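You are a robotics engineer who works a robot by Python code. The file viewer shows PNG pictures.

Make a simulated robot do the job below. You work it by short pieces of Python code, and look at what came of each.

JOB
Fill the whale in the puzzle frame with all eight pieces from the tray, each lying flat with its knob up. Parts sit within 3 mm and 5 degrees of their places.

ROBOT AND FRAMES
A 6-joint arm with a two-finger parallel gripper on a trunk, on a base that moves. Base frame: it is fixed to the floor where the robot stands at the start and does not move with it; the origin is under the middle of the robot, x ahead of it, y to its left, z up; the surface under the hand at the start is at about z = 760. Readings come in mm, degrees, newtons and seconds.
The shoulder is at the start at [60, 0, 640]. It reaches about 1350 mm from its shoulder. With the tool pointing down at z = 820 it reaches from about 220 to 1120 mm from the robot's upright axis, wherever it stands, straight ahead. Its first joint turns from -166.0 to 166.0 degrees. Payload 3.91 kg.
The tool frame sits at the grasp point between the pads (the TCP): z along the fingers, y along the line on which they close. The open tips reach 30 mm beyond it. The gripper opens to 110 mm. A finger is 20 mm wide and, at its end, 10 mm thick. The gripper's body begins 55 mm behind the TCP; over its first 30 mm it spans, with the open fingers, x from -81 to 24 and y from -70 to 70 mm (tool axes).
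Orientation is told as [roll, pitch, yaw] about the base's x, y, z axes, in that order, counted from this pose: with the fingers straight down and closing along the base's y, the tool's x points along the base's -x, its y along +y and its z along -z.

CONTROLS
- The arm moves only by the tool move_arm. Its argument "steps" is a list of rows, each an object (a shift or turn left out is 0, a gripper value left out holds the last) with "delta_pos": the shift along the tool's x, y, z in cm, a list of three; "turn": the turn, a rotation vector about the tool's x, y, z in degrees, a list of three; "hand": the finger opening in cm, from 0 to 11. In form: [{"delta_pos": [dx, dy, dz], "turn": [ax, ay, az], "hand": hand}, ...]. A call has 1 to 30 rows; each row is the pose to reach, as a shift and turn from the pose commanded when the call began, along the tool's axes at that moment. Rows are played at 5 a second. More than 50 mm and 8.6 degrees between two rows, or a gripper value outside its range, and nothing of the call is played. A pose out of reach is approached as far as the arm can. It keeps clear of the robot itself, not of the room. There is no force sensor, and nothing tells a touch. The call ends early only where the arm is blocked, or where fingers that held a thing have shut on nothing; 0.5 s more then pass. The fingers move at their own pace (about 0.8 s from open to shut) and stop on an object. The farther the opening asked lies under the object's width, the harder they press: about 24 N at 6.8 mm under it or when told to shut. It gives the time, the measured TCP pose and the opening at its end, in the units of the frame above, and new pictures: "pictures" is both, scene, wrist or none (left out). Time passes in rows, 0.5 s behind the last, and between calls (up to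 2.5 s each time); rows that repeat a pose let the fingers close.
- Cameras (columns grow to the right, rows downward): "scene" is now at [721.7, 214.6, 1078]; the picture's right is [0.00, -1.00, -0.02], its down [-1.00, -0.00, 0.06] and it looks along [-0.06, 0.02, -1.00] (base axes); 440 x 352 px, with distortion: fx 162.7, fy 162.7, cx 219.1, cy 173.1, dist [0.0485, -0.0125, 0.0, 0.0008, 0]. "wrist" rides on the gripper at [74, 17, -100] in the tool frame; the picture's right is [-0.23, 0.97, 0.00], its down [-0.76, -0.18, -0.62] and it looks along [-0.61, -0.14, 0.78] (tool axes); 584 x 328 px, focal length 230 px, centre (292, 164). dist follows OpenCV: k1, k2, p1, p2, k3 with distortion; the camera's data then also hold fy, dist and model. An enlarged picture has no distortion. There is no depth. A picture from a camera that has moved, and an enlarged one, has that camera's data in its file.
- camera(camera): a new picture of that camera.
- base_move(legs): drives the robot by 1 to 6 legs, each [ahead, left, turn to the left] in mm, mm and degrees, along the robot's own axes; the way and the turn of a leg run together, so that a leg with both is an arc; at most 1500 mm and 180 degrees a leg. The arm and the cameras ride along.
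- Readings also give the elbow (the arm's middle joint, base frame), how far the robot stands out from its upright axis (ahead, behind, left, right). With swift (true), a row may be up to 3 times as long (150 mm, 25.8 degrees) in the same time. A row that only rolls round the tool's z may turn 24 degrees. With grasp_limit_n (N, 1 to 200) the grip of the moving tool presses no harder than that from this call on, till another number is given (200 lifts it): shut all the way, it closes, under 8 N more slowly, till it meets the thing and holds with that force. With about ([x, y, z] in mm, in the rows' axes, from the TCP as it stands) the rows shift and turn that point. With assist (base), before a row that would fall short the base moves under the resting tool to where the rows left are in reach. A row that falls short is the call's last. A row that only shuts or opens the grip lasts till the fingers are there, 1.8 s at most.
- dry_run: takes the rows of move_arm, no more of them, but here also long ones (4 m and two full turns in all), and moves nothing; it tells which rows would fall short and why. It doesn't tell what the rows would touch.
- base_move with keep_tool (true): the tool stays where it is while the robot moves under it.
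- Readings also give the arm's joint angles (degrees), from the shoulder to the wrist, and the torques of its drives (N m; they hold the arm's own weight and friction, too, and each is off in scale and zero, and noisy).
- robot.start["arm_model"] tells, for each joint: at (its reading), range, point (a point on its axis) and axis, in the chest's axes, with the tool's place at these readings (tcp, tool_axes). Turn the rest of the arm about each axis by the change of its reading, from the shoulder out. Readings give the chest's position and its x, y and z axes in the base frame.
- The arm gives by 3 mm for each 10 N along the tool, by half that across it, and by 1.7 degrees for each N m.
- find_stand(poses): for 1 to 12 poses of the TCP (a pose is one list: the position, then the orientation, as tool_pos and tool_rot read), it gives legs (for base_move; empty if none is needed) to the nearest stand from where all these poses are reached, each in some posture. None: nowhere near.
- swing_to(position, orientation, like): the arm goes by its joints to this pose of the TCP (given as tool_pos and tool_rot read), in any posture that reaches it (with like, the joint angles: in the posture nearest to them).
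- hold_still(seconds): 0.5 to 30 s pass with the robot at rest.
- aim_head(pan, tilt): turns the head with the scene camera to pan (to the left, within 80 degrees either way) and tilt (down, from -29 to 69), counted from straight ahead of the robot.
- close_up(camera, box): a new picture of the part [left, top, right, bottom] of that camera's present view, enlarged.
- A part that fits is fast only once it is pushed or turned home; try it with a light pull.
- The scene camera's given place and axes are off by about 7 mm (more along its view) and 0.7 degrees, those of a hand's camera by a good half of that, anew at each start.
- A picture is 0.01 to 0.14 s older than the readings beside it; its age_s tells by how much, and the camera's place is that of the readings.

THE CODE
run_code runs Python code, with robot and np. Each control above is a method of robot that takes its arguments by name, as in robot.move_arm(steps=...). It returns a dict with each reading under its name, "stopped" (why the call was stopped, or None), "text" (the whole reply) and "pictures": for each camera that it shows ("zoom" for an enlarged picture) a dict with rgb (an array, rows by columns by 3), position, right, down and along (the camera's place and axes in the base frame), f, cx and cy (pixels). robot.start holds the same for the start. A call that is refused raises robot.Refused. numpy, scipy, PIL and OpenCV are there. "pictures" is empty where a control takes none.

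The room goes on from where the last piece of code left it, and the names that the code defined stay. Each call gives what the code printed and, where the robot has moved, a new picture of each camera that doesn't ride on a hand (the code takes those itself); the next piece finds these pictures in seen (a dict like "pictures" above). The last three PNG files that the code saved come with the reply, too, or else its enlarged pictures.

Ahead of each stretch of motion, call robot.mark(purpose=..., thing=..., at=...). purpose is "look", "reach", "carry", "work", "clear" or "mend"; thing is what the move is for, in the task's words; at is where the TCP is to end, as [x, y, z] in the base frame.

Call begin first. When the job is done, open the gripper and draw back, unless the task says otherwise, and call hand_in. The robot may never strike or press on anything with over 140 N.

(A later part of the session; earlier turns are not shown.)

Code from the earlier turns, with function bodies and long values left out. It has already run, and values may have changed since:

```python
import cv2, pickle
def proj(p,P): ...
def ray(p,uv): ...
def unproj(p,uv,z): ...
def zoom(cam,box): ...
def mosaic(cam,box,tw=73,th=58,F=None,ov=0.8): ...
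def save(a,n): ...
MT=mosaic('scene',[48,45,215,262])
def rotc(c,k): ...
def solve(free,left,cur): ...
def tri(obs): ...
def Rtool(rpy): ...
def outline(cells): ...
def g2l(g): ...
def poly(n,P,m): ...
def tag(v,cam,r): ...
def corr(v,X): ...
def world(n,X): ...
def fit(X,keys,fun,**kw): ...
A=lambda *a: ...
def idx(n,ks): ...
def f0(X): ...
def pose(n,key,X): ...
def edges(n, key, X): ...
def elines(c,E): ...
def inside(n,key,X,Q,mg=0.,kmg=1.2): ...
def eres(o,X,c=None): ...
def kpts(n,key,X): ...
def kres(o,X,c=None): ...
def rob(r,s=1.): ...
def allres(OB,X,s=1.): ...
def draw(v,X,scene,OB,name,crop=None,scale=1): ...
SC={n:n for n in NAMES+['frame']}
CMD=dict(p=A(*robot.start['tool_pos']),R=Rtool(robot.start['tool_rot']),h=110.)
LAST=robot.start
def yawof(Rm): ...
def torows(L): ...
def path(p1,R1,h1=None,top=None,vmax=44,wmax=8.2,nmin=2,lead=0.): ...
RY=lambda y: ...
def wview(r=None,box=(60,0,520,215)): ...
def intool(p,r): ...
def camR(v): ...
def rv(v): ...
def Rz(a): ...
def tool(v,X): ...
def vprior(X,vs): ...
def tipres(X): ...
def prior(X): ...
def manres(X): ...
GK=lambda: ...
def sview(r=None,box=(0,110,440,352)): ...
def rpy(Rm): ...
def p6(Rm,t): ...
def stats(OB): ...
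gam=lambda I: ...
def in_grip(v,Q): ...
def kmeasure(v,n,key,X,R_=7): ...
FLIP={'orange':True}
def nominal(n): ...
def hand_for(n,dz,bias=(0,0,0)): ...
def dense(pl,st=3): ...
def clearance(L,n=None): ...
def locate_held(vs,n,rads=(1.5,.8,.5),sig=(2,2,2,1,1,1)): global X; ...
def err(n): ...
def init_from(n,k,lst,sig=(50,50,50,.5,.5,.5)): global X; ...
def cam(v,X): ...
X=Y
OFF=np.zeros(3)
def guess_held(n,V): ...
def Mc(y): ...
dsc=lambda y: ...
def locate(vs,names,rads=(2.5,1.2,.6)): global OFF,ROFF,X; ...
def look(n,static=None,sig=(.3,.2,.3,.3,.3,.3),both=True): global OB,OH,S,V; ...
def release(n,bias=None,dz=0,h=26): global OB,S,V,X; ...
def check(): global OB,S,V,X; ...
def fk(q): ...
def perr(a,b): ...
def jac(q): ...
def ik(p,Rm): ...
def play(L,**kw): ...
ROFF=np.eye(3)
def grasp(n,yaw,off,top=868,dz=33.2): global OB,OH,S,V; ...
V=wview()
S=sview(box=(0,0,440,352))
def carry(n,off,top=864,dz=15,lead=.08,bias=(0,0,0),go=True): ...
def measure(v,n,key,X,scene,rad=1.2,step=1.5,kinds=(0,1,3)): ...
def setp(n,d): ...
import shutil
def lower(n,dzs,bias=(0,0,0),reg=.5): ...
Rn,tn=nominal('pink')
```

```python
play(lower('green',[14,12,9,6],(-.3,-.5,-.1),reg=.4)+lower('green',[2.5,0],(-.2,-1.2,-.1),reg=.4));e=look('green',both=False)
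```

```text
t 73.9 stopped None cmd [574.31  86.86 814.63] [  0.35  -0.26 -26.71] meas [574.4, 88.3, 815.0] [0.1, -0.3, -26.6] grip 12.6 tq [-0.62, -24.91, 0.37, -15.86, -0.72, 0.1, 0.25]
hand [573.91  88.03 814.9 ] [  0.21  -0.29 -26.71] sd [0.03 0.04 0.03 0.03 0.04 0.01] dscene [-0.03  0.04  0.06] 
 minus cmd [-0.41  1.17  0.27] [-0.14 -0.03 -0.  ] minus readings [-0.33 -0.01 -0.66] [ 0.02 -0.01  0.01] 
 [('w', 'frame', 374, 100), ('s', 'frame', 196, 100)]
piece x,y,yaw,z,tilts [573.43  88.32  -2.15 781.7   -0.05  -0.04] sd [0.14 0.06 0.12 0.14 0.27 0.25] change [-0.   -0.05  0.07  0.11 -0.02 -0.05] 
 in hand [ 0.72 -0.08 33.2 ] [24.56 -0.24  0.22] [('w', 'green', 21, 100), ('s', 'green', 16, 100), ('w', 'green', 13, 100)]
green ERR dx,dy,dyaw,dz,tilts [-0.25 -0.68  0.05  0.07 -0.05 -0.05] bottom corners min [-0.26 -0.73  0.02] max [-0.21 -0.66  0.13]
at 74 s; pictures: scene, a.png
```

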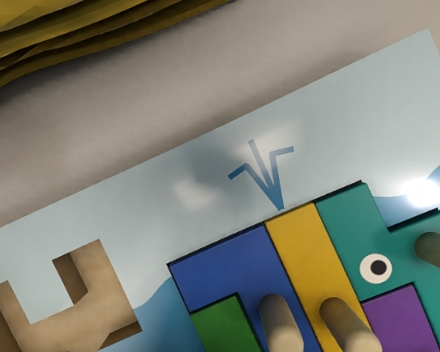

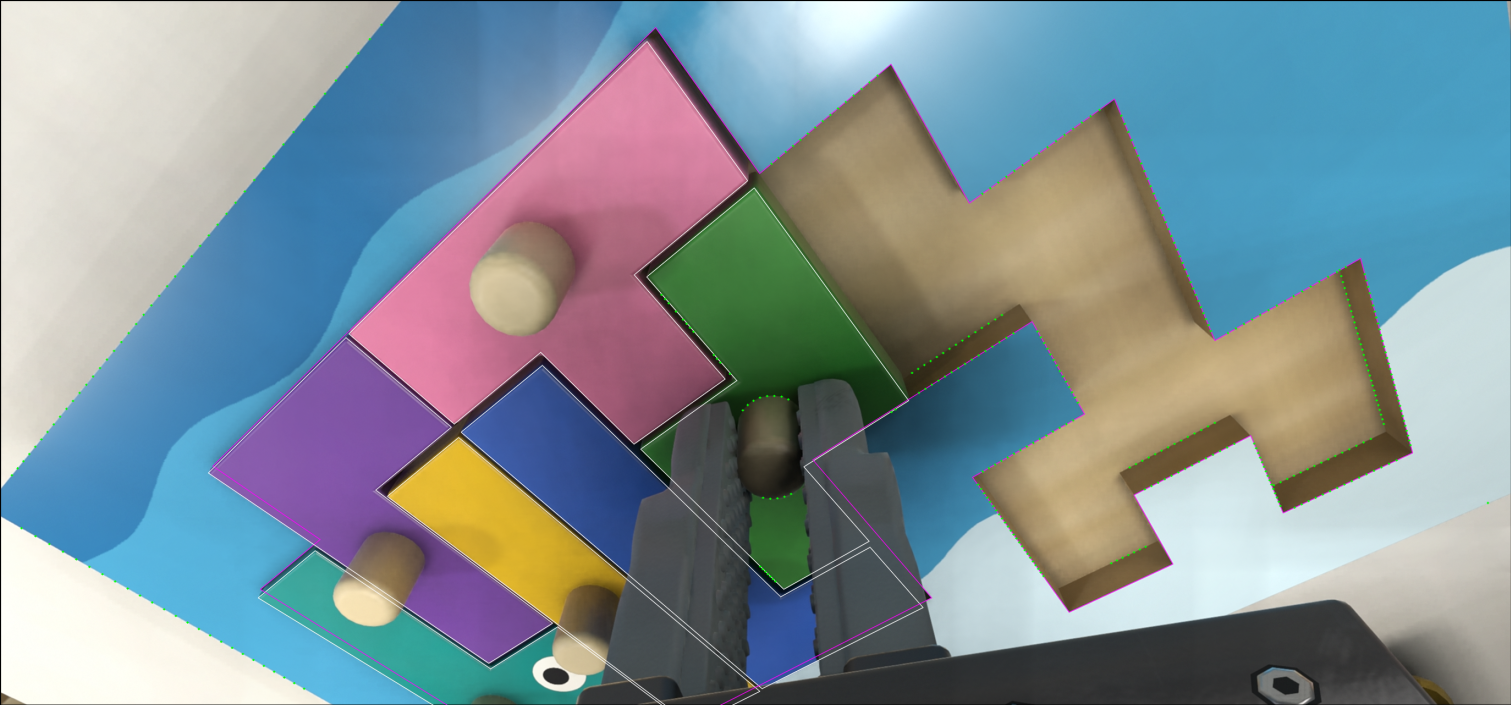

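```python
release('green')
print(LAST['stands out'],LAST['tool_pos'])
p0=robot.start['pictures']['scene'];K=A([p0['f'],0,p0['cx']],[0,p0['fy'],p0['cy']],[0,0,1])
un=cv2.undistortPoints(A([33,22],[130,25],[230,29],[437,38],[32,170],[33,317])[:,None],K,p0['dist'])[:,0]
c=cam(MT,X);print('table edge',unproj(c,un*c['f']+[c['cx'],c['cy']],760))
c=cam(V,X);Rt,t=tool(V,X);print('rail corner in tool',(unproj(c,A(1345,600)/.55,t[2]+55)-t)@Rt)
```

```text
t 75.5 stopped None cmd [574.31  86.86 840.63] [  0.35  -0.26 -26.71] meas [573.6, 88.0, 840.4] [0.6, -0.4, -26.8] grip 26.7 tq [-0.98, -24.09, 0.35, -17.72, -0.73, 0.15, 0.28]
hand [572.68  87.56 841.08] [  0.7   -0.38 -26.71] sd [0.04 0.04 0.04 0.02 0.03 0.01] dscene [-0.1   0.06  0.08] 
 minus cmd [-1.64  0.7   0.44] [ 0.35 -0.12 -0.  ] minus readings [-0.33  0.37 -0.12] [-0.01 -0.01  0.02] 
 [('w', 'frame', 493, 100), ('s', 'frame', 407, 100)]
  moved [-0.03 -0.04  0.  ] sd [0.05 0.03 0.06] [('w', 'teal', 59, 100), ('s', 'teal', 108, 100), ('s', 'teal', 40, 100)]
teal ERR dx,dy,dyaw,dz,tilts [-0.29 -0.76  0.02  0.    0.    0.  ] bottom corners min [-0.31 -0.79  0.  ] max [-0.29 -0.75  0.  ]
  moved [-0.02 -0.03  0.  ] sd [0.06 0.05 0.12] [('w', 'yellow', 53, 100), ('s', 'yellow', 16, 100), ('s', 'yellow', 40, 97)]
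yellow ERR dx,dy,dyaw,dz,tilts [ 0.55 -1.42  0.07  0.    0.    0.  ] bottom corners min [ 0.54 -1.48  0.  ] max [ 0.57 -1.36  0.  ]
  moved [-0.03 -0.11  0.06] sd [0.06 0.04 0.12] [('w', 'green', 42, 100), ('s', 'green', 51, 37), ('w', 'green', 40, 100)]
green ERR dx,dy,dyaw,dz,tilts [-0.27 -0.79  0.11  0.    0.    0.  ] bottom corners min [-0.31 -0.86  0.  ] max [-0.22 -0.72  0.  ]
  moved [ 0.03 -0.06 -0.03] sd [0.05 0.05 0.17] [('w', 'pink', 31, 100), ('w', 'pink', 40, 95)]
pink ERR dx,dy,dyaw,dz,tilts [-0.55 -0.93 -0.2   0.    0.    0.  ] bottom corners min [-0.68 -1.07  0.  ] max [-0.41 -0.89  0.  ]
  moved [ 0.09 -0.08 -0.02] sd [0.05 0.03 0.09] [('w', 'purple', 75, 100), ('s', 'purple', 45, 100), ('w', 'purple', 40, 100)]
purple ERR dx,dy,dyaw,dz,tilts [-0.55 -0.74 -0.11  0.    0.    0.  ] bottom corners min [-0.57 -0.82  0.  ] max [-0.47 -0.67  0.  ]
  moved [-0.    0.03  0.01] sd [0.04 0.03 0.09] [('w', 'blue', 38, 100), ('s', 'blue', 71, 98), ('w', 'blue', 16, 100), ('s', 'blue', 40, 100)]
blue ERR dx,dy,dyaw,dz,tilts [ 0.07 -1.43 -0.08  0.    0.    0.  ] bottom corners min [ 0.05 -1.48  0.  ] max [ 0.12 -1.34  0.  ]
[697.0, 305.0, 305.0, 305.0] [573.6, 88.0, 840.4]
table edge [[ 999.29  574.79  760.  ]
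 [ 992.87  388.35  760.  ]
 [ 984.09  197.42  760.  ]
 [ 957.33 -179.76  760.  ]
 [ 715.87  595.98  760.  ]
 [ 406.49  610.29  760.  ]]
rail corner in tool [[ 22.3   55.42 -54.48]]
at 76 s; pictures: scene, a.png, b.png
```

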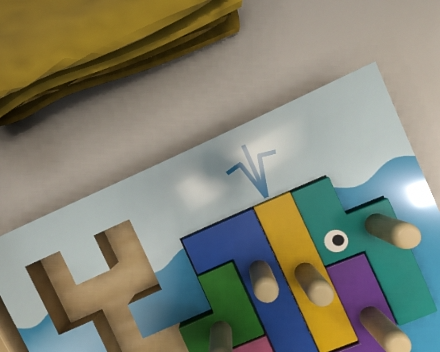

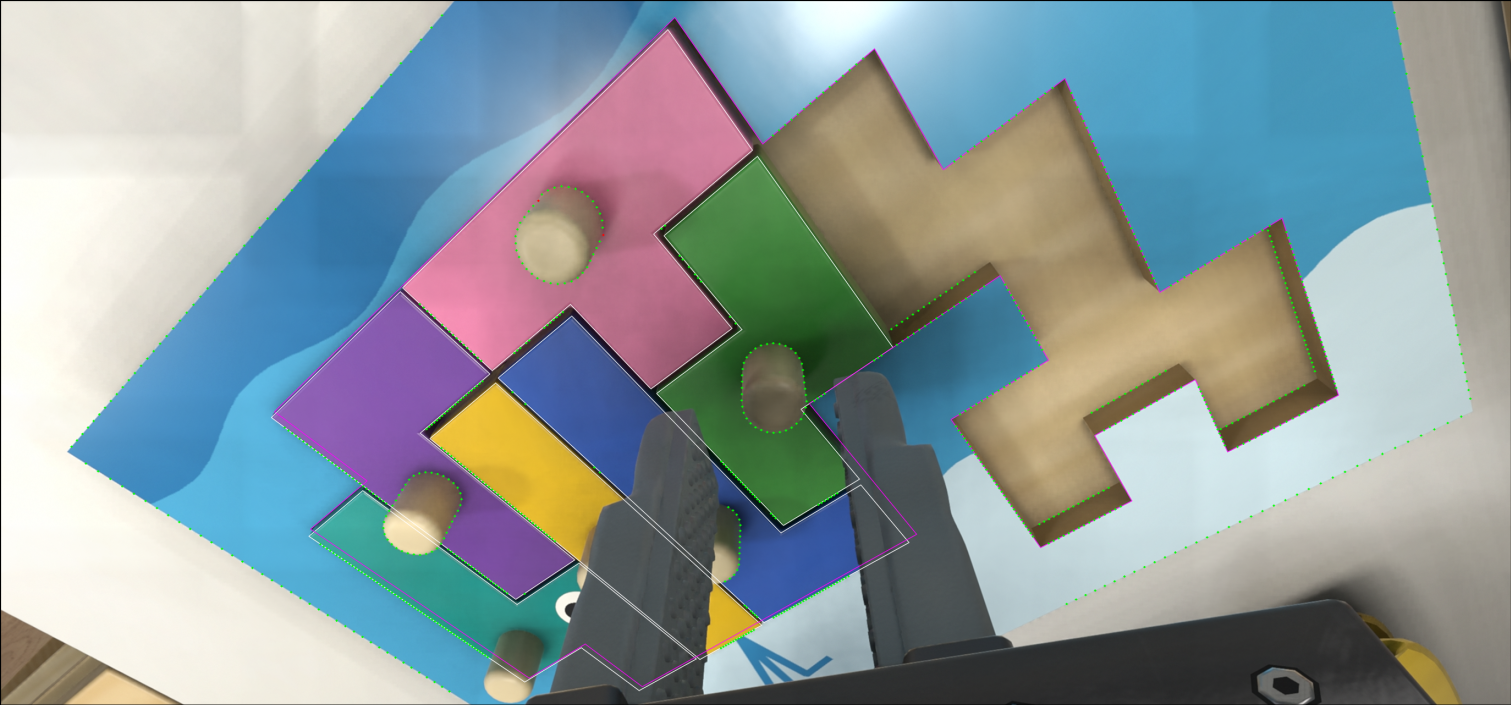

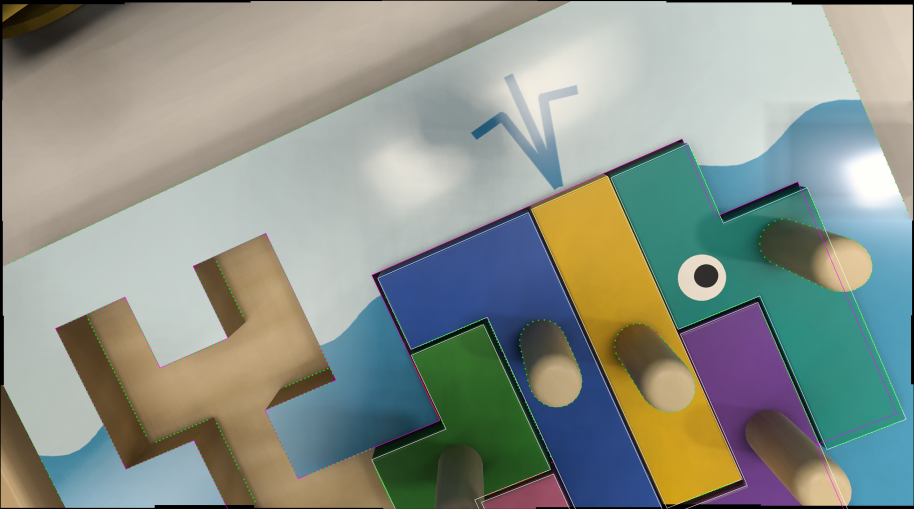

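```python
FLIP['orange']=False
grasp('orange',-95,A(-.4,.7,.7),dz=33.4)
print(LAST['stands out'])
```

```text
step,turn,z,clear [(10, -0.8, 849, 14.7), (27, -3.6, 859, 21.6), (41, -5.9, 866, 32.1), (42, -6.0, 868, 57.2), (42, -6.1, 868, 58.7), (42, -6.1, 868, 54.9), (42, -6.1, 868, 46.7), (42, -6.1, 868, 44.8), (42, -6.1, 868, 45.8), (42, -6.1, 868, 64.1), (42, -6.1, 868, 58.1), (42, -6.0, 866, 43.3), (31, -3.4, 846, 25.3), (19, -0.1, 827, 10.4), (12, 0.0, 814, 8.6), (6, 0.0, 809, 3.8), (2, 0.0, 807, 2.3)]
every row is in reach
t 80.1 stopped None cmd [891.11 442.58 807.4 ] [  0.   0. -95.] meas [890.2, 444.5, 807.4] [0.1, 0.1, -95.0] grip 12.7 tq [-0.89, -75.12, 0.12, -18.55, -0.75, 0.32, 0.24]
Traceback (most recent call last):
  File "code5", line 63, in fit
    r=least_squares(lambda d:fun(un(x0+d)),0*x0,**kw)
  File "code5", line 63, in <lambda>
    r=least_squares(lambda d:fun(un(x0+d)),0*x0,**kw)
                             ~~~^^^^^^^^^^
  File "code21", line 14, in <lambda>
    X,sd,r=fit(X,[k,kd],lambda X:np.r_[vprior(X,vs)*.7,(X[kd]-d0)/DS,allres(OB,X,max(1,2*rad))],x_scale='jac')
                                                                     ~~~~~~^^^^^^^^^^^^^^^^^^^
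  File "code6", line 127, in allres
    return np.concatenate(out)
           ~~~~~~~~~~~~~~^^^^^
ValueError: need at least one array to concatenate
at 80 s; pictures: scene, 2272_zoom.png, 2273_zoom.png, 2274_zoom.png
```

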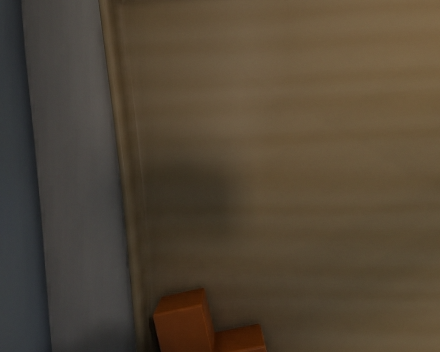

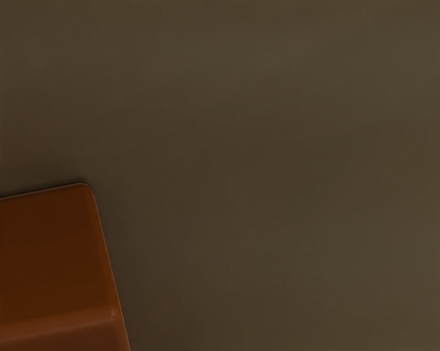

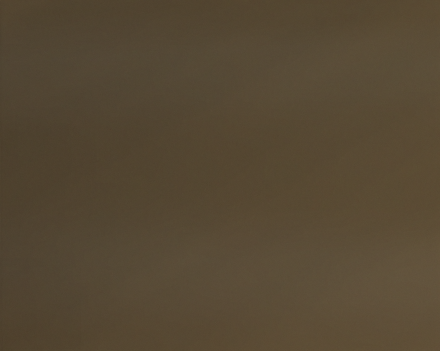

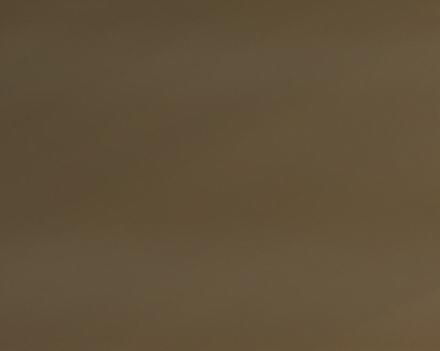

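```python
_allres=allres
def allres(OB,X,s=1.): return _allres(OB,X,s) if OB else np.zeros(0)
print(LAST['stands out'])
OB=locate([V,S],[]);guess_held('orange',V);OH=locate_held([V,S],'orange',sig=(1,.3,1,.7,.4,.4))
draw(V,X,SC,OH,'a.png',scale=.55);draw(S,X,SC,OH,'b.png',scale=.3)
```

```text
[952.0, 304.0, 543.0, 305.0]
hand [890.18 444.35 808.08] [  0.15   0.17 -94.99] sd [0.38 0.38 0.37 0.08 0.08 0.08] dscene [0. 0. 0.] 
 minus cmd [-0.93  1.77  0.68] [0.15 0.17 0.01] minus readings [ 0.  0. -0.] [ 0. -0. -0.] 
 []
knob was at [-1.12  0.54 33.38]
piece x,y,yaw,z,tilts [890.12 442.97   7.42 774.9   -0.    -0.22] sd [0.07 0.04 0.09 0.08 0.28 0.26] change [ 0.04 -0.36 -0.2   0.2  -0.   -0.22] 
 in hand [-1.48 -0.02 33.18] [102.4    0.07  -0.16] [('w', 'orange', 62, 100), ('s', 'orange', 49, 100), ('w', 'orange', 11, 63)]
at 80 s; pictures: a.png, b.png
```

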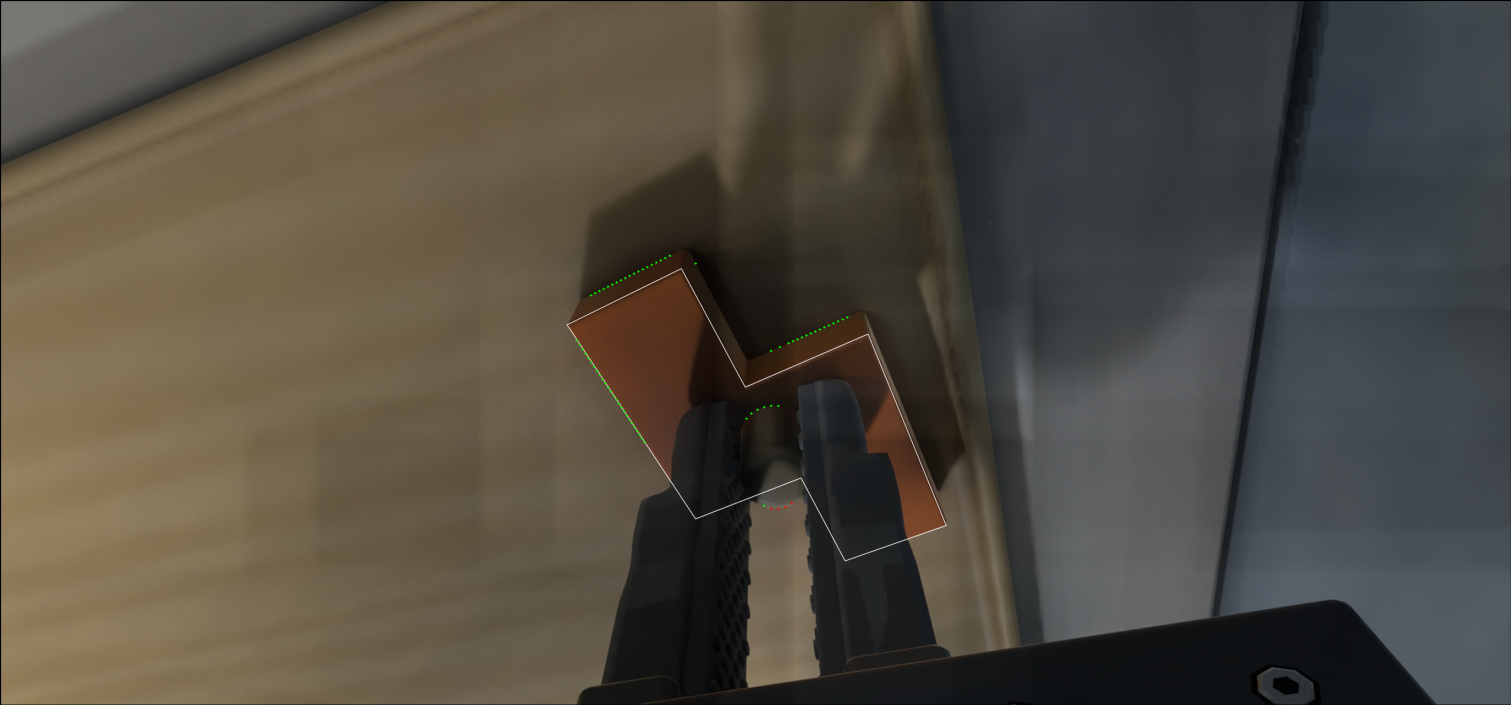

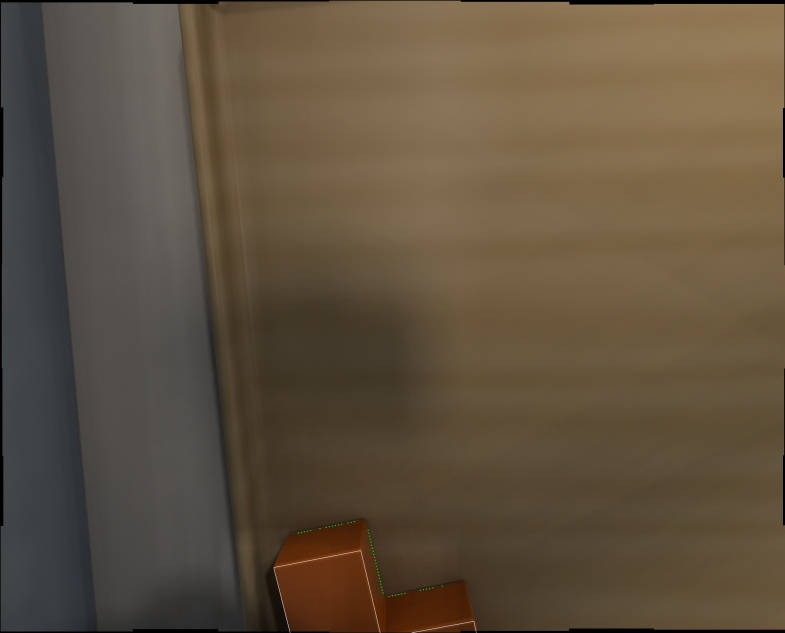

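```python
e=carry('orange',A(-.5,.7,0),top=866,dz=14.5)
```

```text
step,turn,z,clear [(9, 0.0, 817, 159.6), (18, 0.1, 835, 159.5), (29, 3.7, 857, 144.6), (39, 7.0, 865, 113.2), (41, 7.6, 866, 80.6), (41, 7.6, 866, 52.3), (41, 7.6, 866, 29.0), (41, 7.6, 866, 28.3), (41, 7.6, 866, 28.2), (41, 7.6, 866, 37.5), (41, 7.6, 866, 42.1), (41, 7.6, 866, 42.1), (40, 7.3, 861, 32.6), (19, 1.9, 844, 17.7), (10, 0.0, 834, 7.6), (4, 0.0, 831, 4.2), (2, 0.0, 829, 2.8)]
every row is in reach 17
t 84.3 stopped None cmd [574.87 140.66 829.31] [ -0.07   0.16 -14.6 ] meas [573.5, 141.6, 829.5] [0.0, -0.1, -14.6] grip 12.7 tq [-0.49, -26.39, 0.27, -17.54, -0.62, 0.18, 0.29]
hand [573.67 141.87 830.08] [  0.09  -0.12 -14.7 ] sd [0.04 0.04 0.05 0.02 0.04 0.02] dscene [-0.05  0.03  0.05] 
 minus cmd [-1.2   1.21  0.77] [ 0.15 -0.28 -0.1 ] minus readings [-0.06  0.64  0.11] [-0.03 -0.02 -0.04] 
 [('w', 'frame', 251, 99), ('s', 'frame', 326, 100)]
piece x,y,yaw,z,tilts [575.26 141.5   87.85 796.93   0.12  -0.29] sd [0.06 0.08 0.11 0.07 0.25 0.23] change [ 0.09 -0.01  0.15  0.03  0.05  0.01] 
 in hand [-1.57 -0.01 33.15] [102.55   0.11  -0.13] [('w', 'orange', 32, 100), ('s', 'orange', 38, 100), ('w', 'orange', 12, 100)]
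orange ERR dx,dy,dyaw,dz,tilts [-0.45  0.53  0.05 15.31  0.14 -0.29] bottom corners min [-0.41  0.52 15.05] max [-0.37  0.59 15.56]
at 84 s; pictures: scene, a.png, b.png
```

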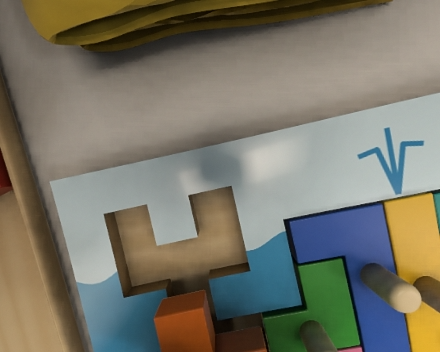

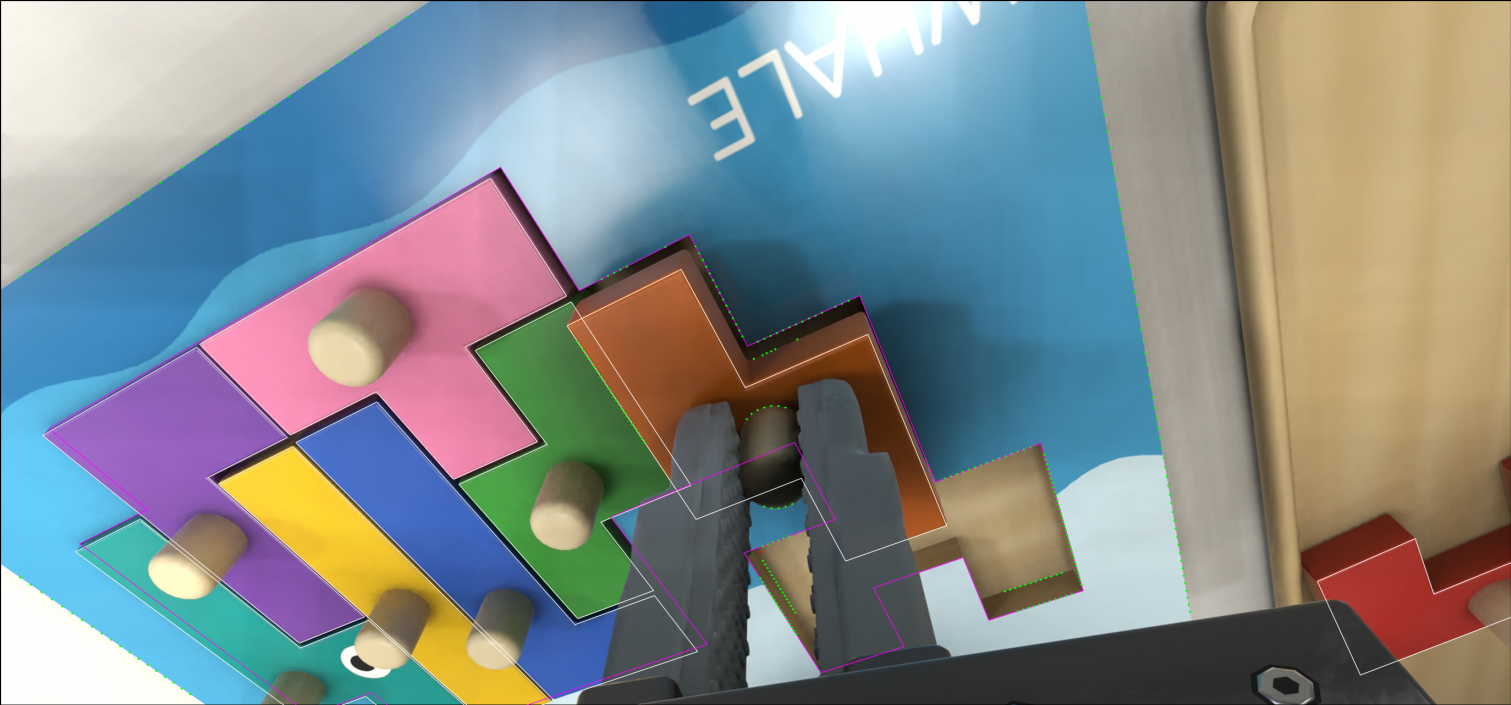

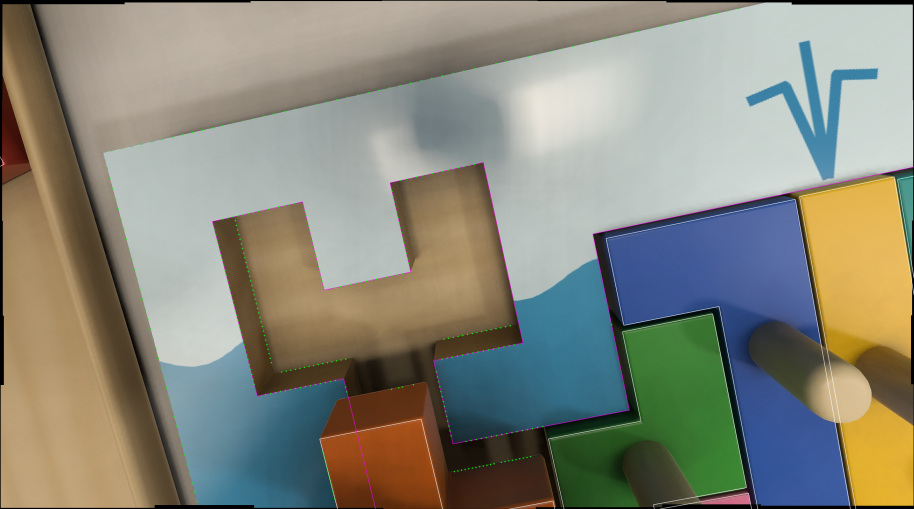

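```python
play(lower('orange',[13,11,9,7,5.5],(-.2,.05,0),reg=0));e=look('orange',both=False)
```

```text
t 85.7 stopped None cmd [575.04 140.15 819.5 ] [ -0.07   0.16 -14.64] meas [574.9, 140.2, 820.3] [0.1, -0.1, -14.6] grip 12.7 tq [0.56, -26.59, 0.16, -16.91, -0.91, 0.05, 0.18]
hand [574.73 140.48 819.46] [  0.15  -0.09 -14.68] sd [0.04 0.05 0.06 0.03 0.04 0.02] dscene [-0.05  0.04  0.02] 
 minus cmd [-0.3   0.33 -0.04] [ 0.22 -0.25 -0.03] minus readings [-0.35  0.17 -0.41] [-0.   -0.01  0.02] 
 [('w', 'frame', 155, 99), ('s', 'frame', 296, 100)]
piece x,y,yaw,z,tilts [576.32 140.17  87.83 786.37   0.19  -0.25] sd [0.11 0.09 0.16 0.14 0.28 0.26] change [-0.    0.02 -0.04  0.06 -0.01  0.03] 
 in hand [-1.56  0.01 33.09] [102.51   0.09  -0.1 ] [('w', 'orange', 47, 55), ('s', 'orange', 16, 100), ('w', 'orange', 11, 100)]
orange ERR dx,dy,dyaw,dz,tilts [ 0.65 -0.76  0.03  4.75  0.2  -0.24] bottom corners min [ 0.69 -0.74  4.5 ] max [ 0.72 -0.7   5.  ]
at 86 s; pictures: scene, a.png
```

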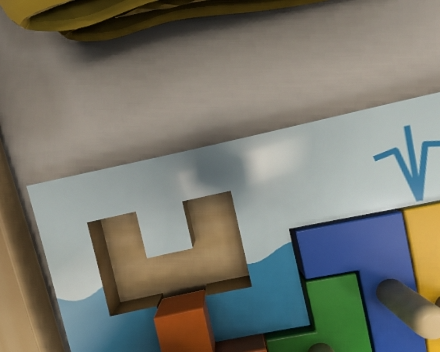

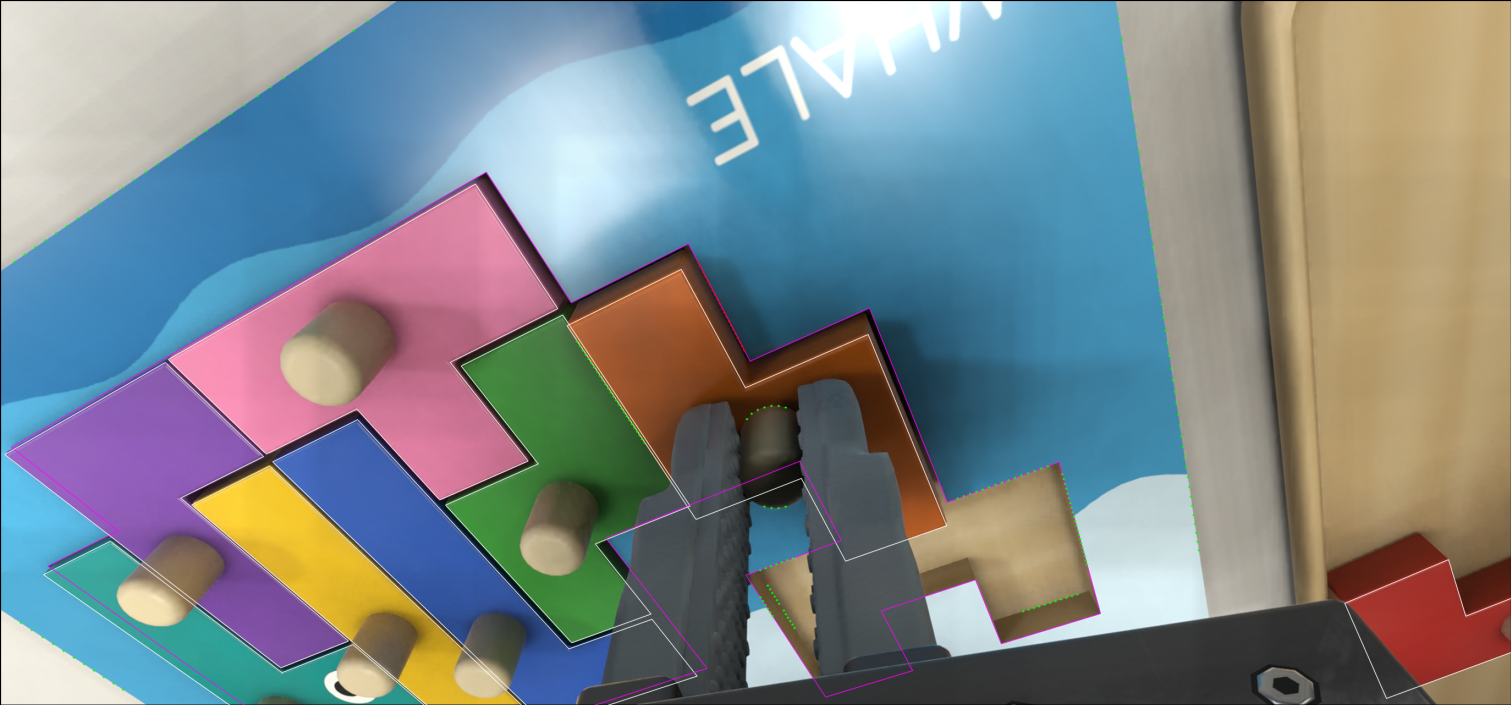

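```python
play(lower('orange',[2,.1],(-.45,-.25,0),reg=0));e=look('orange',both=False)
```

```text
t 86.4 stopped None cmd [573.9  140.67 814.85] [ -0.07   0.16 -14.68] meas [572.4, 141.3, 815.2] [0.0, -0.1, -14.6] grip 12.7 tq [-0.28, -27.56, 0.28, -16.01, -0.53, 0.32, 0.3]
hand [573.32 140.83 814.98] [  0.09  -0.14 -14.7 ] sd [0.04 0.05 0.06 0.03 0.04 0.02] dscene [-0.06  0.04  0.06] 
 minus cmd [-0.58  0.16  0.13] [ 0.16 -0.3  -0.02] minus readings [ 0.24  0.44 -0.56] [-0.01 -0.05 -0.08] 
 [('w', 'frame', 129, 100), ('s', 'frame', 287, 100)]
piece x,y,yaw,z,tilts [574.94 140.46  87.83 781.86   0.08  -0.26] sd [0.09 0.09 0.16 0.13 0.28 0.27] change [ 0.02 -0.01  0.02 -0.04 -0.03  0.02] 
 in hand [-1.58  0.   33.13] [102.53   0.06  -0.09] [('w', 'orange', 17, 100), ('s', 'orange', 20, 100), ('w', 'orange', 11, 100)]
orange ERR dx,dy,dyaw,dz,tilts [-0.73 -0.52  0.03  0.24  0.09 -0.26] bottom corners min [-0.69 -0.52  0.02] max [-0.67 -0.48  0.45]
at 86 s; pictures: scene, a.png
```

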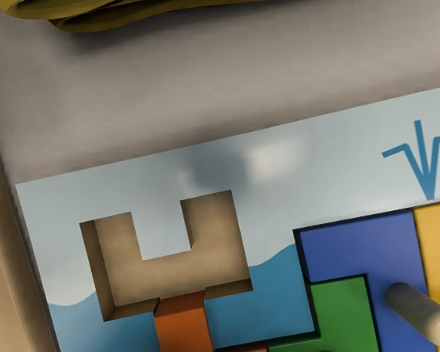

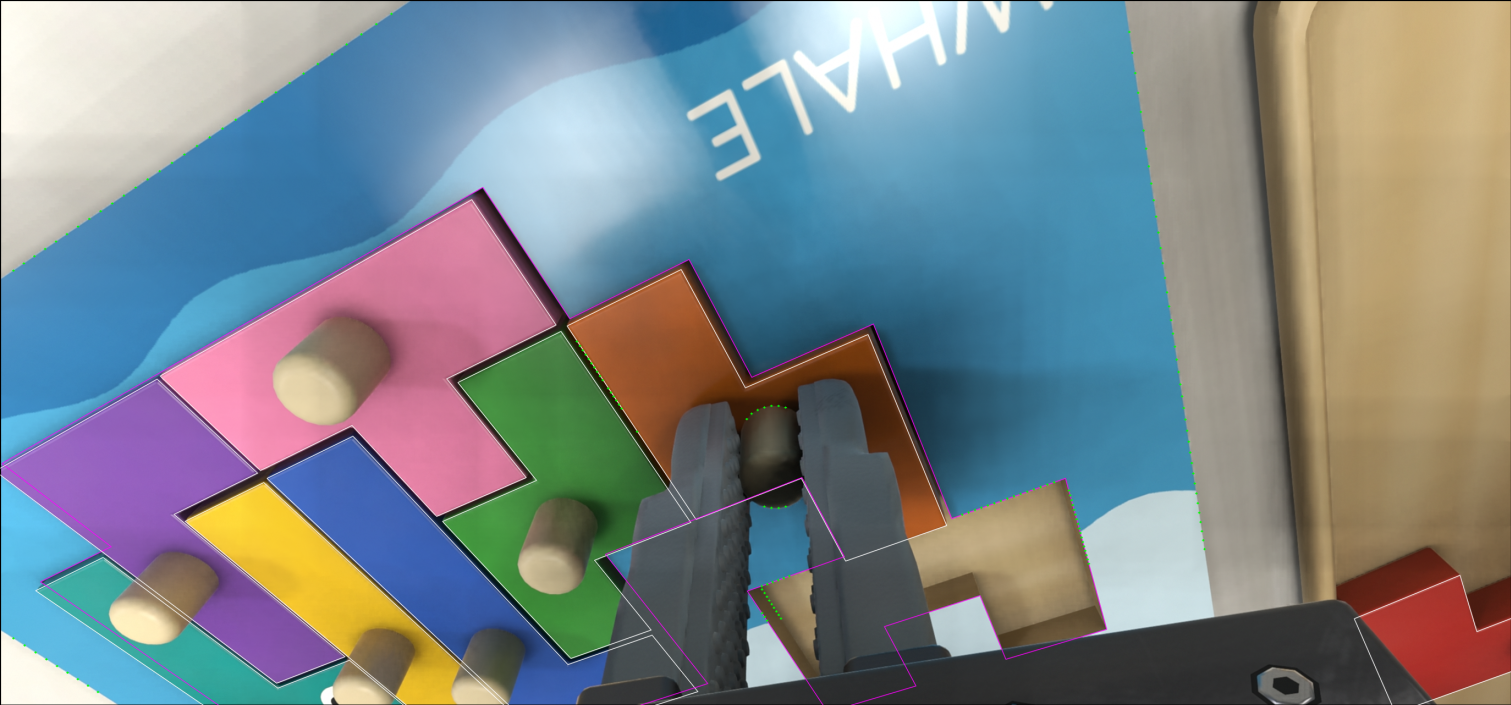

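```python
release('orange');shutil.copy('a.png','c.png')
grasp('red',-62,A(-.5,.9,.4),top=862,dz=33.3)
```

```text
t 88.0 stopped None cmd [573.9  140.67 840.85] [ -0.07   0.16 -14.68] meas [572.7, 141.4, 841.2] [0.0, -0.1, -14.6] grip 26.5 tq [-0.14, -26.59, 0.44, -17.81, -0.6, 0.16, 0.19]
hand [573.34 141.96 841.01] [  0.06  -0.1  -14.71] sd [0.06 0.05 0.06 0.03 0.04 0.02] dscene [-0.03  0.02  0.01] 
 minus cmd [-0.56  1.29  0.16] [ 0.12 -0.25 -0.04] minus readings [ 0.02  0.4  -0.41] [ 0.01 -0.02 -0.02] 
 [('w', 'frame', 267, 99), ('s', 'frame', 304, 100)]
  moved [0.03 0.01 0.08] sd [0.05 0.04 0.1 ] [('w', 'orange', 38, 97), ('s', 'orange', 63, 85), ('w', 'orange', 40, 100)]
orange ERR dx,dy,dyaw,dz,tilts [-0.7  -0.51  0.11  0.    0.    0.  ] bottom corners min [-0.75 -0.58  0.  ] max [-0.65 -0.44  0.  ]
  moved [ 0.09 -0.01  0.03] sd [0.09 0.07 0.11] [('w', 'teal', 89, 100), ('s', 'teal', 5, 100)]
teal ERR dx,dy,dyaw,dz,tilts [-0.2  -0.77  0.05  0.    0.    0.  ] bottom corners min [-0.24 -0.83  0.  ] max [-0.19 -0.73  0.  ]
  moved [ 0.11 -0.1  -0.08] sd [0.09 0.03 0.06] [('w', 'yellow', 69, 100), ('s', 'yellow', 72, 100), ('w', 'yellow', 39, 97)]
yellow ERR dx,dy,dyaw,dz,tilts [ 0.66 -1.52 -0.02  0.    0.    0.  ] bottom corners min [ 0.66 -1.53  0.  ] max [ 0.67 -1.5   0.  ]
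  moved [-0.07 -0.07 -0.05] sd [0.09 0.05 0.14] [('w', 'green', 13, 100), ('s', 'green', 48, 100), ('w', 'green', 24, 100)]
green ERR dx,dy,dyaw,dz,tilts [-0.33 -0.86  0.05  0.    0.    0.  ] bottom corners min [-0.36 -0.89  0.  ] max [-0.31 -0.83  0.  ]
  moved [ 0.02 -0.09  0.2 ] sd [0.06 0.06 0.16] [('w', 'pink', 21, 100), ('s', 'pink', 14, 100), ('w', 'pink', 39, 92)]
pink ERR dx,dy,dyaw,dz,tilts [-0.52 -1.02  0.01  0.    0.    0.  ] bottom corners min [-0.52 -1.02  0.  ] max [-0.51 -1.02  0.  ]
  moved [ 0.02 -0.13 -0.07] sd [0.05 0.05 0.11] [('w', 'purple', 75, 100), ('w', 'purple', 40, 100)]
purple ERR dx,dy,dyaw,dz,tilts [-0.53 -0.87 -0.18  0.    0.    0.  ] bottom corners min [-0.57 -0.99  0.  ] max [-0.4  -0.74  0.  ]
  moved [-0.02 -0.11  0.1 ] sd [0.05 0.03 0.06] [('w', 'blue', 60, 100), ('s', 'blue', 89, 100), ('w', 'blue', 23, 100), ('s', 'blue', 40, 100)]
blue ERR dx,dy,dyaw,dz,tilts [ 0.05 -1.54  0.03  0.    0.    0.  ] bottom corners min [ 0.03 -1.57  0.  ] max [ 0.05 -1.52  0.  ]
step,turn,z,clear [(9, -0.9, 849, 15.0), (24, -4.8, 859, 21.7), (34, -7.4, 862, 30.1), (34, -7.4, 862, 47.4), (34, -7.4, 862, 52.8), (34, -7.4, 862, 45.5), (34, -7.4, 862, 38.9), (27, -4.4, 844, 23.7), (18, -0.1, 826, 10.6), (12, 0.0, 815, 9.0), (6, 0.0, 809, 3.9), (2, 0.0, 808, 2.4)]
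every row is in reach
t 91.5 stopped None cmd [731.48 293.28 807.6 ] [  0.   0. -62.] meas [731.8, 294.1, 808.2] [0.3, -0.2, -61.9] grip 12.9 tq [-0.56, -51.15, 0.16, -17.71, -0.79, 0.21, 0.3]
hand [731.23 293.62 807.86] [  0.26  -0.13 -62.  ] sd [0.17 0.11 0.15 0.06 0.06 0.06] dscene [-0.04 -0.01  0.04] 
 minus cmd [-0.25  0.34  0.26] [ 0.26 -0.13 -0.  ] minus readings [-0.01  0.16 -0.28] [-0.01  0.03 -0.02] 
 [('w', 'frame', 65, 100), ('s', 'frame', 26, 100)]
knob was at [ 0.69 -0.11 33.16]
piece x,y,yaw,z,tilts [731.39 293.56  11.01 775.16  -0.28   0.06] sd [0.04 0.04 0.07 0.09 0.18 0.21] change [ 0.4  -0.63  0.01  0.46 -0.28  0.06] 
 in hand [-0.06 -0.04 32.7 ] [73.01 -0.44 -0.09] [('w', 'red', 139, 99), ('s', 'red', 28, 82), ('w', 'red', 12, 66)]
at 92 s; pictures: scene, c.png, a.png, b.png
```

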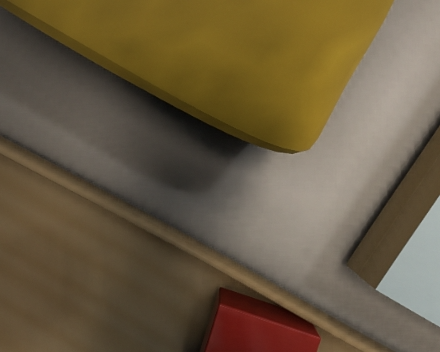

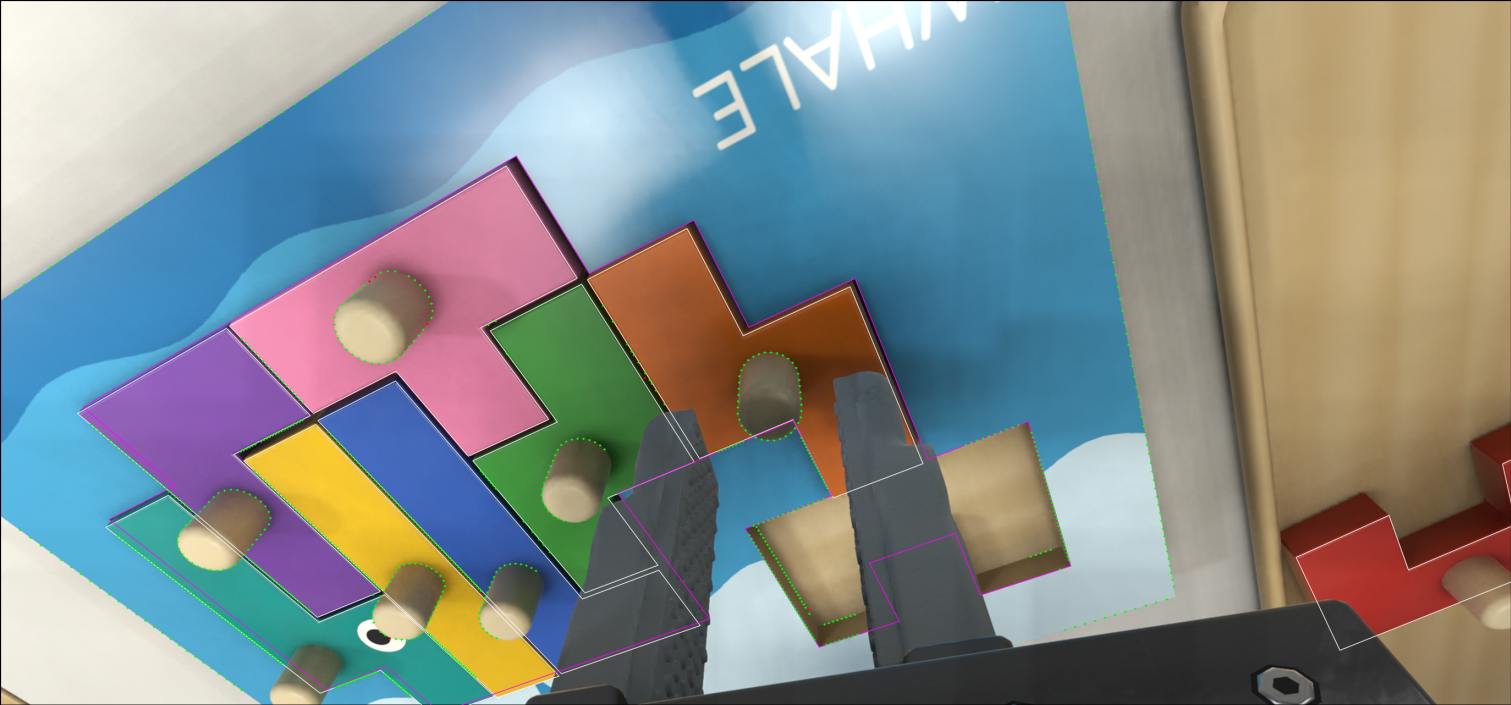

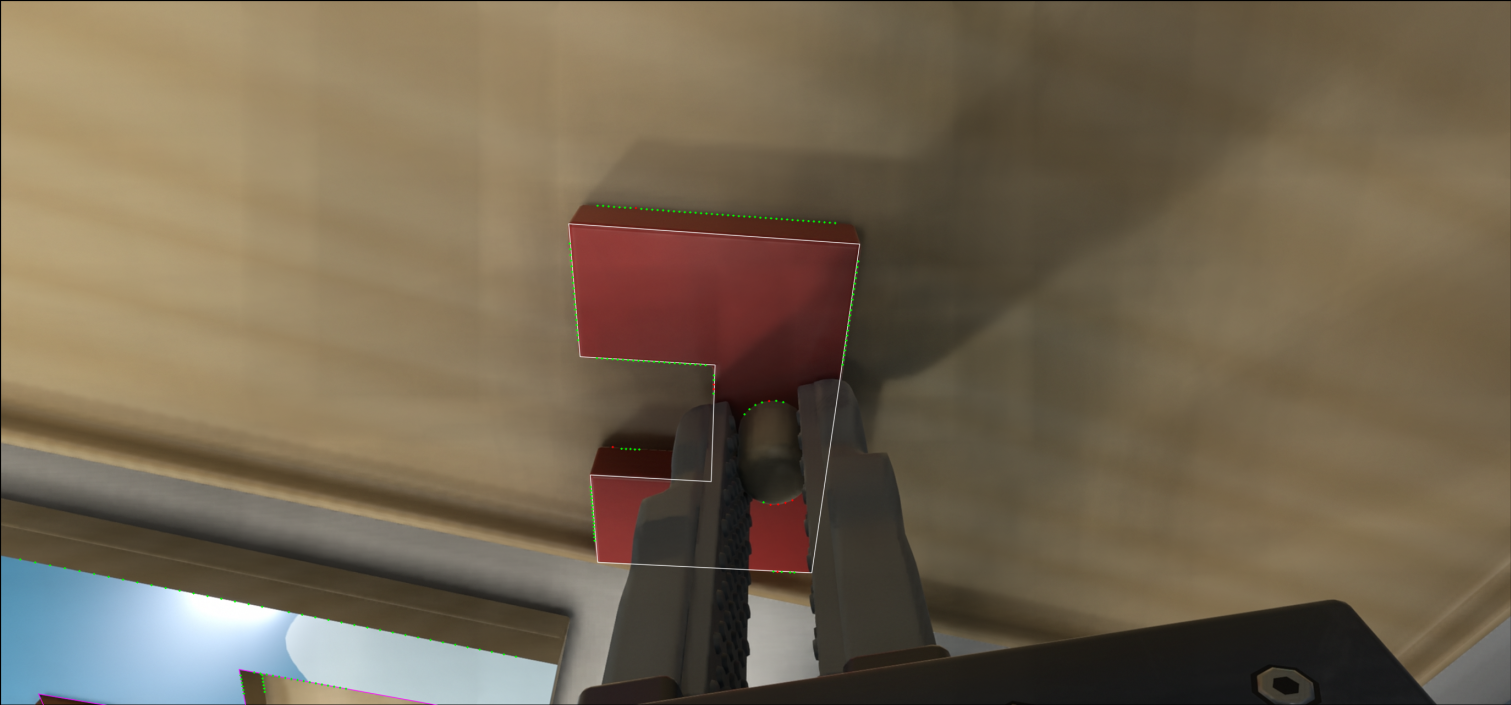

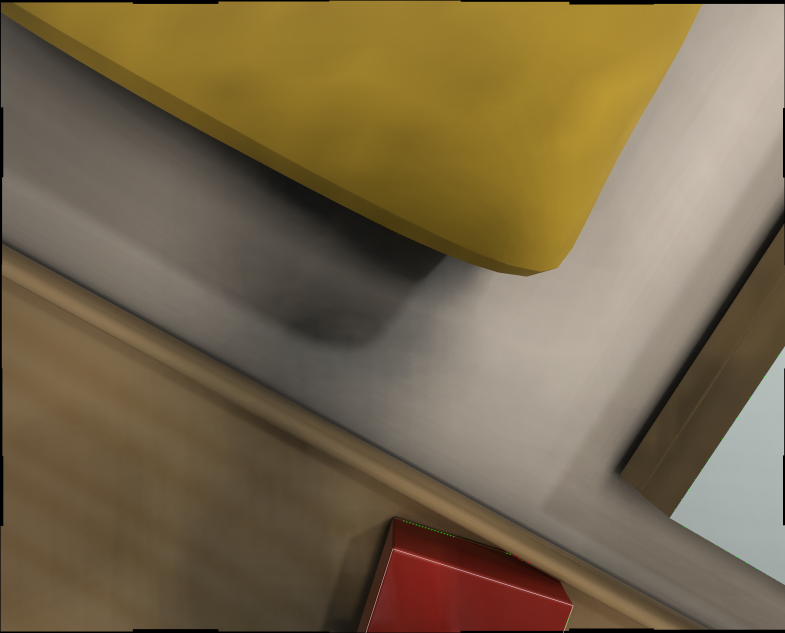

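```python
e=carry('red',A(-.1,.5,.2),top=858,dz=14.3,lead=.15)
```

```text
step,turn,z,clear [(9, 0.0, 817, 34.4), (19, 0.0, 836, 33.9), (19, 4.8, 855, 36.7), (9, 7.9, 858, 39.6), (8, 7.9, 858, 37.4), (8, 7.9, 858, 36.5), (8, 7.9, 858, 35.5), (8, 7.9, 858, 35.0), (8, 7.9, 858, 34.9), (8, 7.9, 858, 34.9), (8, 7.9, 858, 34.8), (8, 7.9, 858, 34.7), (8, 7.9, 858, 34.6), (8, 7.9, 858, 34.5), (8, 7.9, 858, 34.5), (8, 7.9, 858, 34.5), (8, 7.9, 858, 34.5), (8, 7.9, 858, 32.7), (8, 7.9, 858, 31.8), (8, 7.9, 858, 31.7), (8, 7.9, 858, 31.7), (8, 7.9, 857, 31.2), (9, 7.9, 854, 27.8), (11, 4.8, 844, 17.6), (10, 0.0, 833, 7.3), (4, 0.0, 830, 4.0), (2, 0.0, 828, 2.7)]
every row is in reach 27
t 97.5 stopped None cmd [628.46 151.5  828.43] [  0.44   0.09 104.8 ] meas [627.3, 152.5, 827.4] [0.3, 0.1, 104.6] grip 12.9 tq [-0.25, -32.93, 0.22, -17.12, -0.38, 0.17, 0.21]
hand [628.81 152.29 828.02] [  0.38   0.18 104.68] sd [0.09 0.05 0.07 0.05 0.04 0.03] dscene [ 0.05 -0.02 -0.01] 
 minus cmd [ 0.35  0.8  -0.41] [-0.06  0.1  -0.12] minus readings [ 0.95 -0.21  0.14] [-0.03  0.04  0.03] 
 [('w', 'frame', 119, 100), ('s', 'frame', 98, 98)]
piece x,y,yaw,z,tilts [628.59 152.22 177.67 795.39  -0.19  -0.05] sd [0.04 0.04 0.07 0.09 0.15 0.19] change [-0.05  0.02 -0.02  0.08 -0.11  0.03] 
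 in hand [-0.09  0.01 32.63] [72.99 -0.38  0.02] [('w', 'red', 121, 100), ('s', 'red', 24, 100), ('w', 'red', 12, 75)]
red ERR dx,dy,dyaw,dz,tilts [ 0.43  0.29 -0.14 13.77 -0.19 -0.06] bottom corners min [ 0.35  0.15 13.63] max [ 0.54  0.28 13.94]
at 98 s; pictures: scene, a.png, b.png
```

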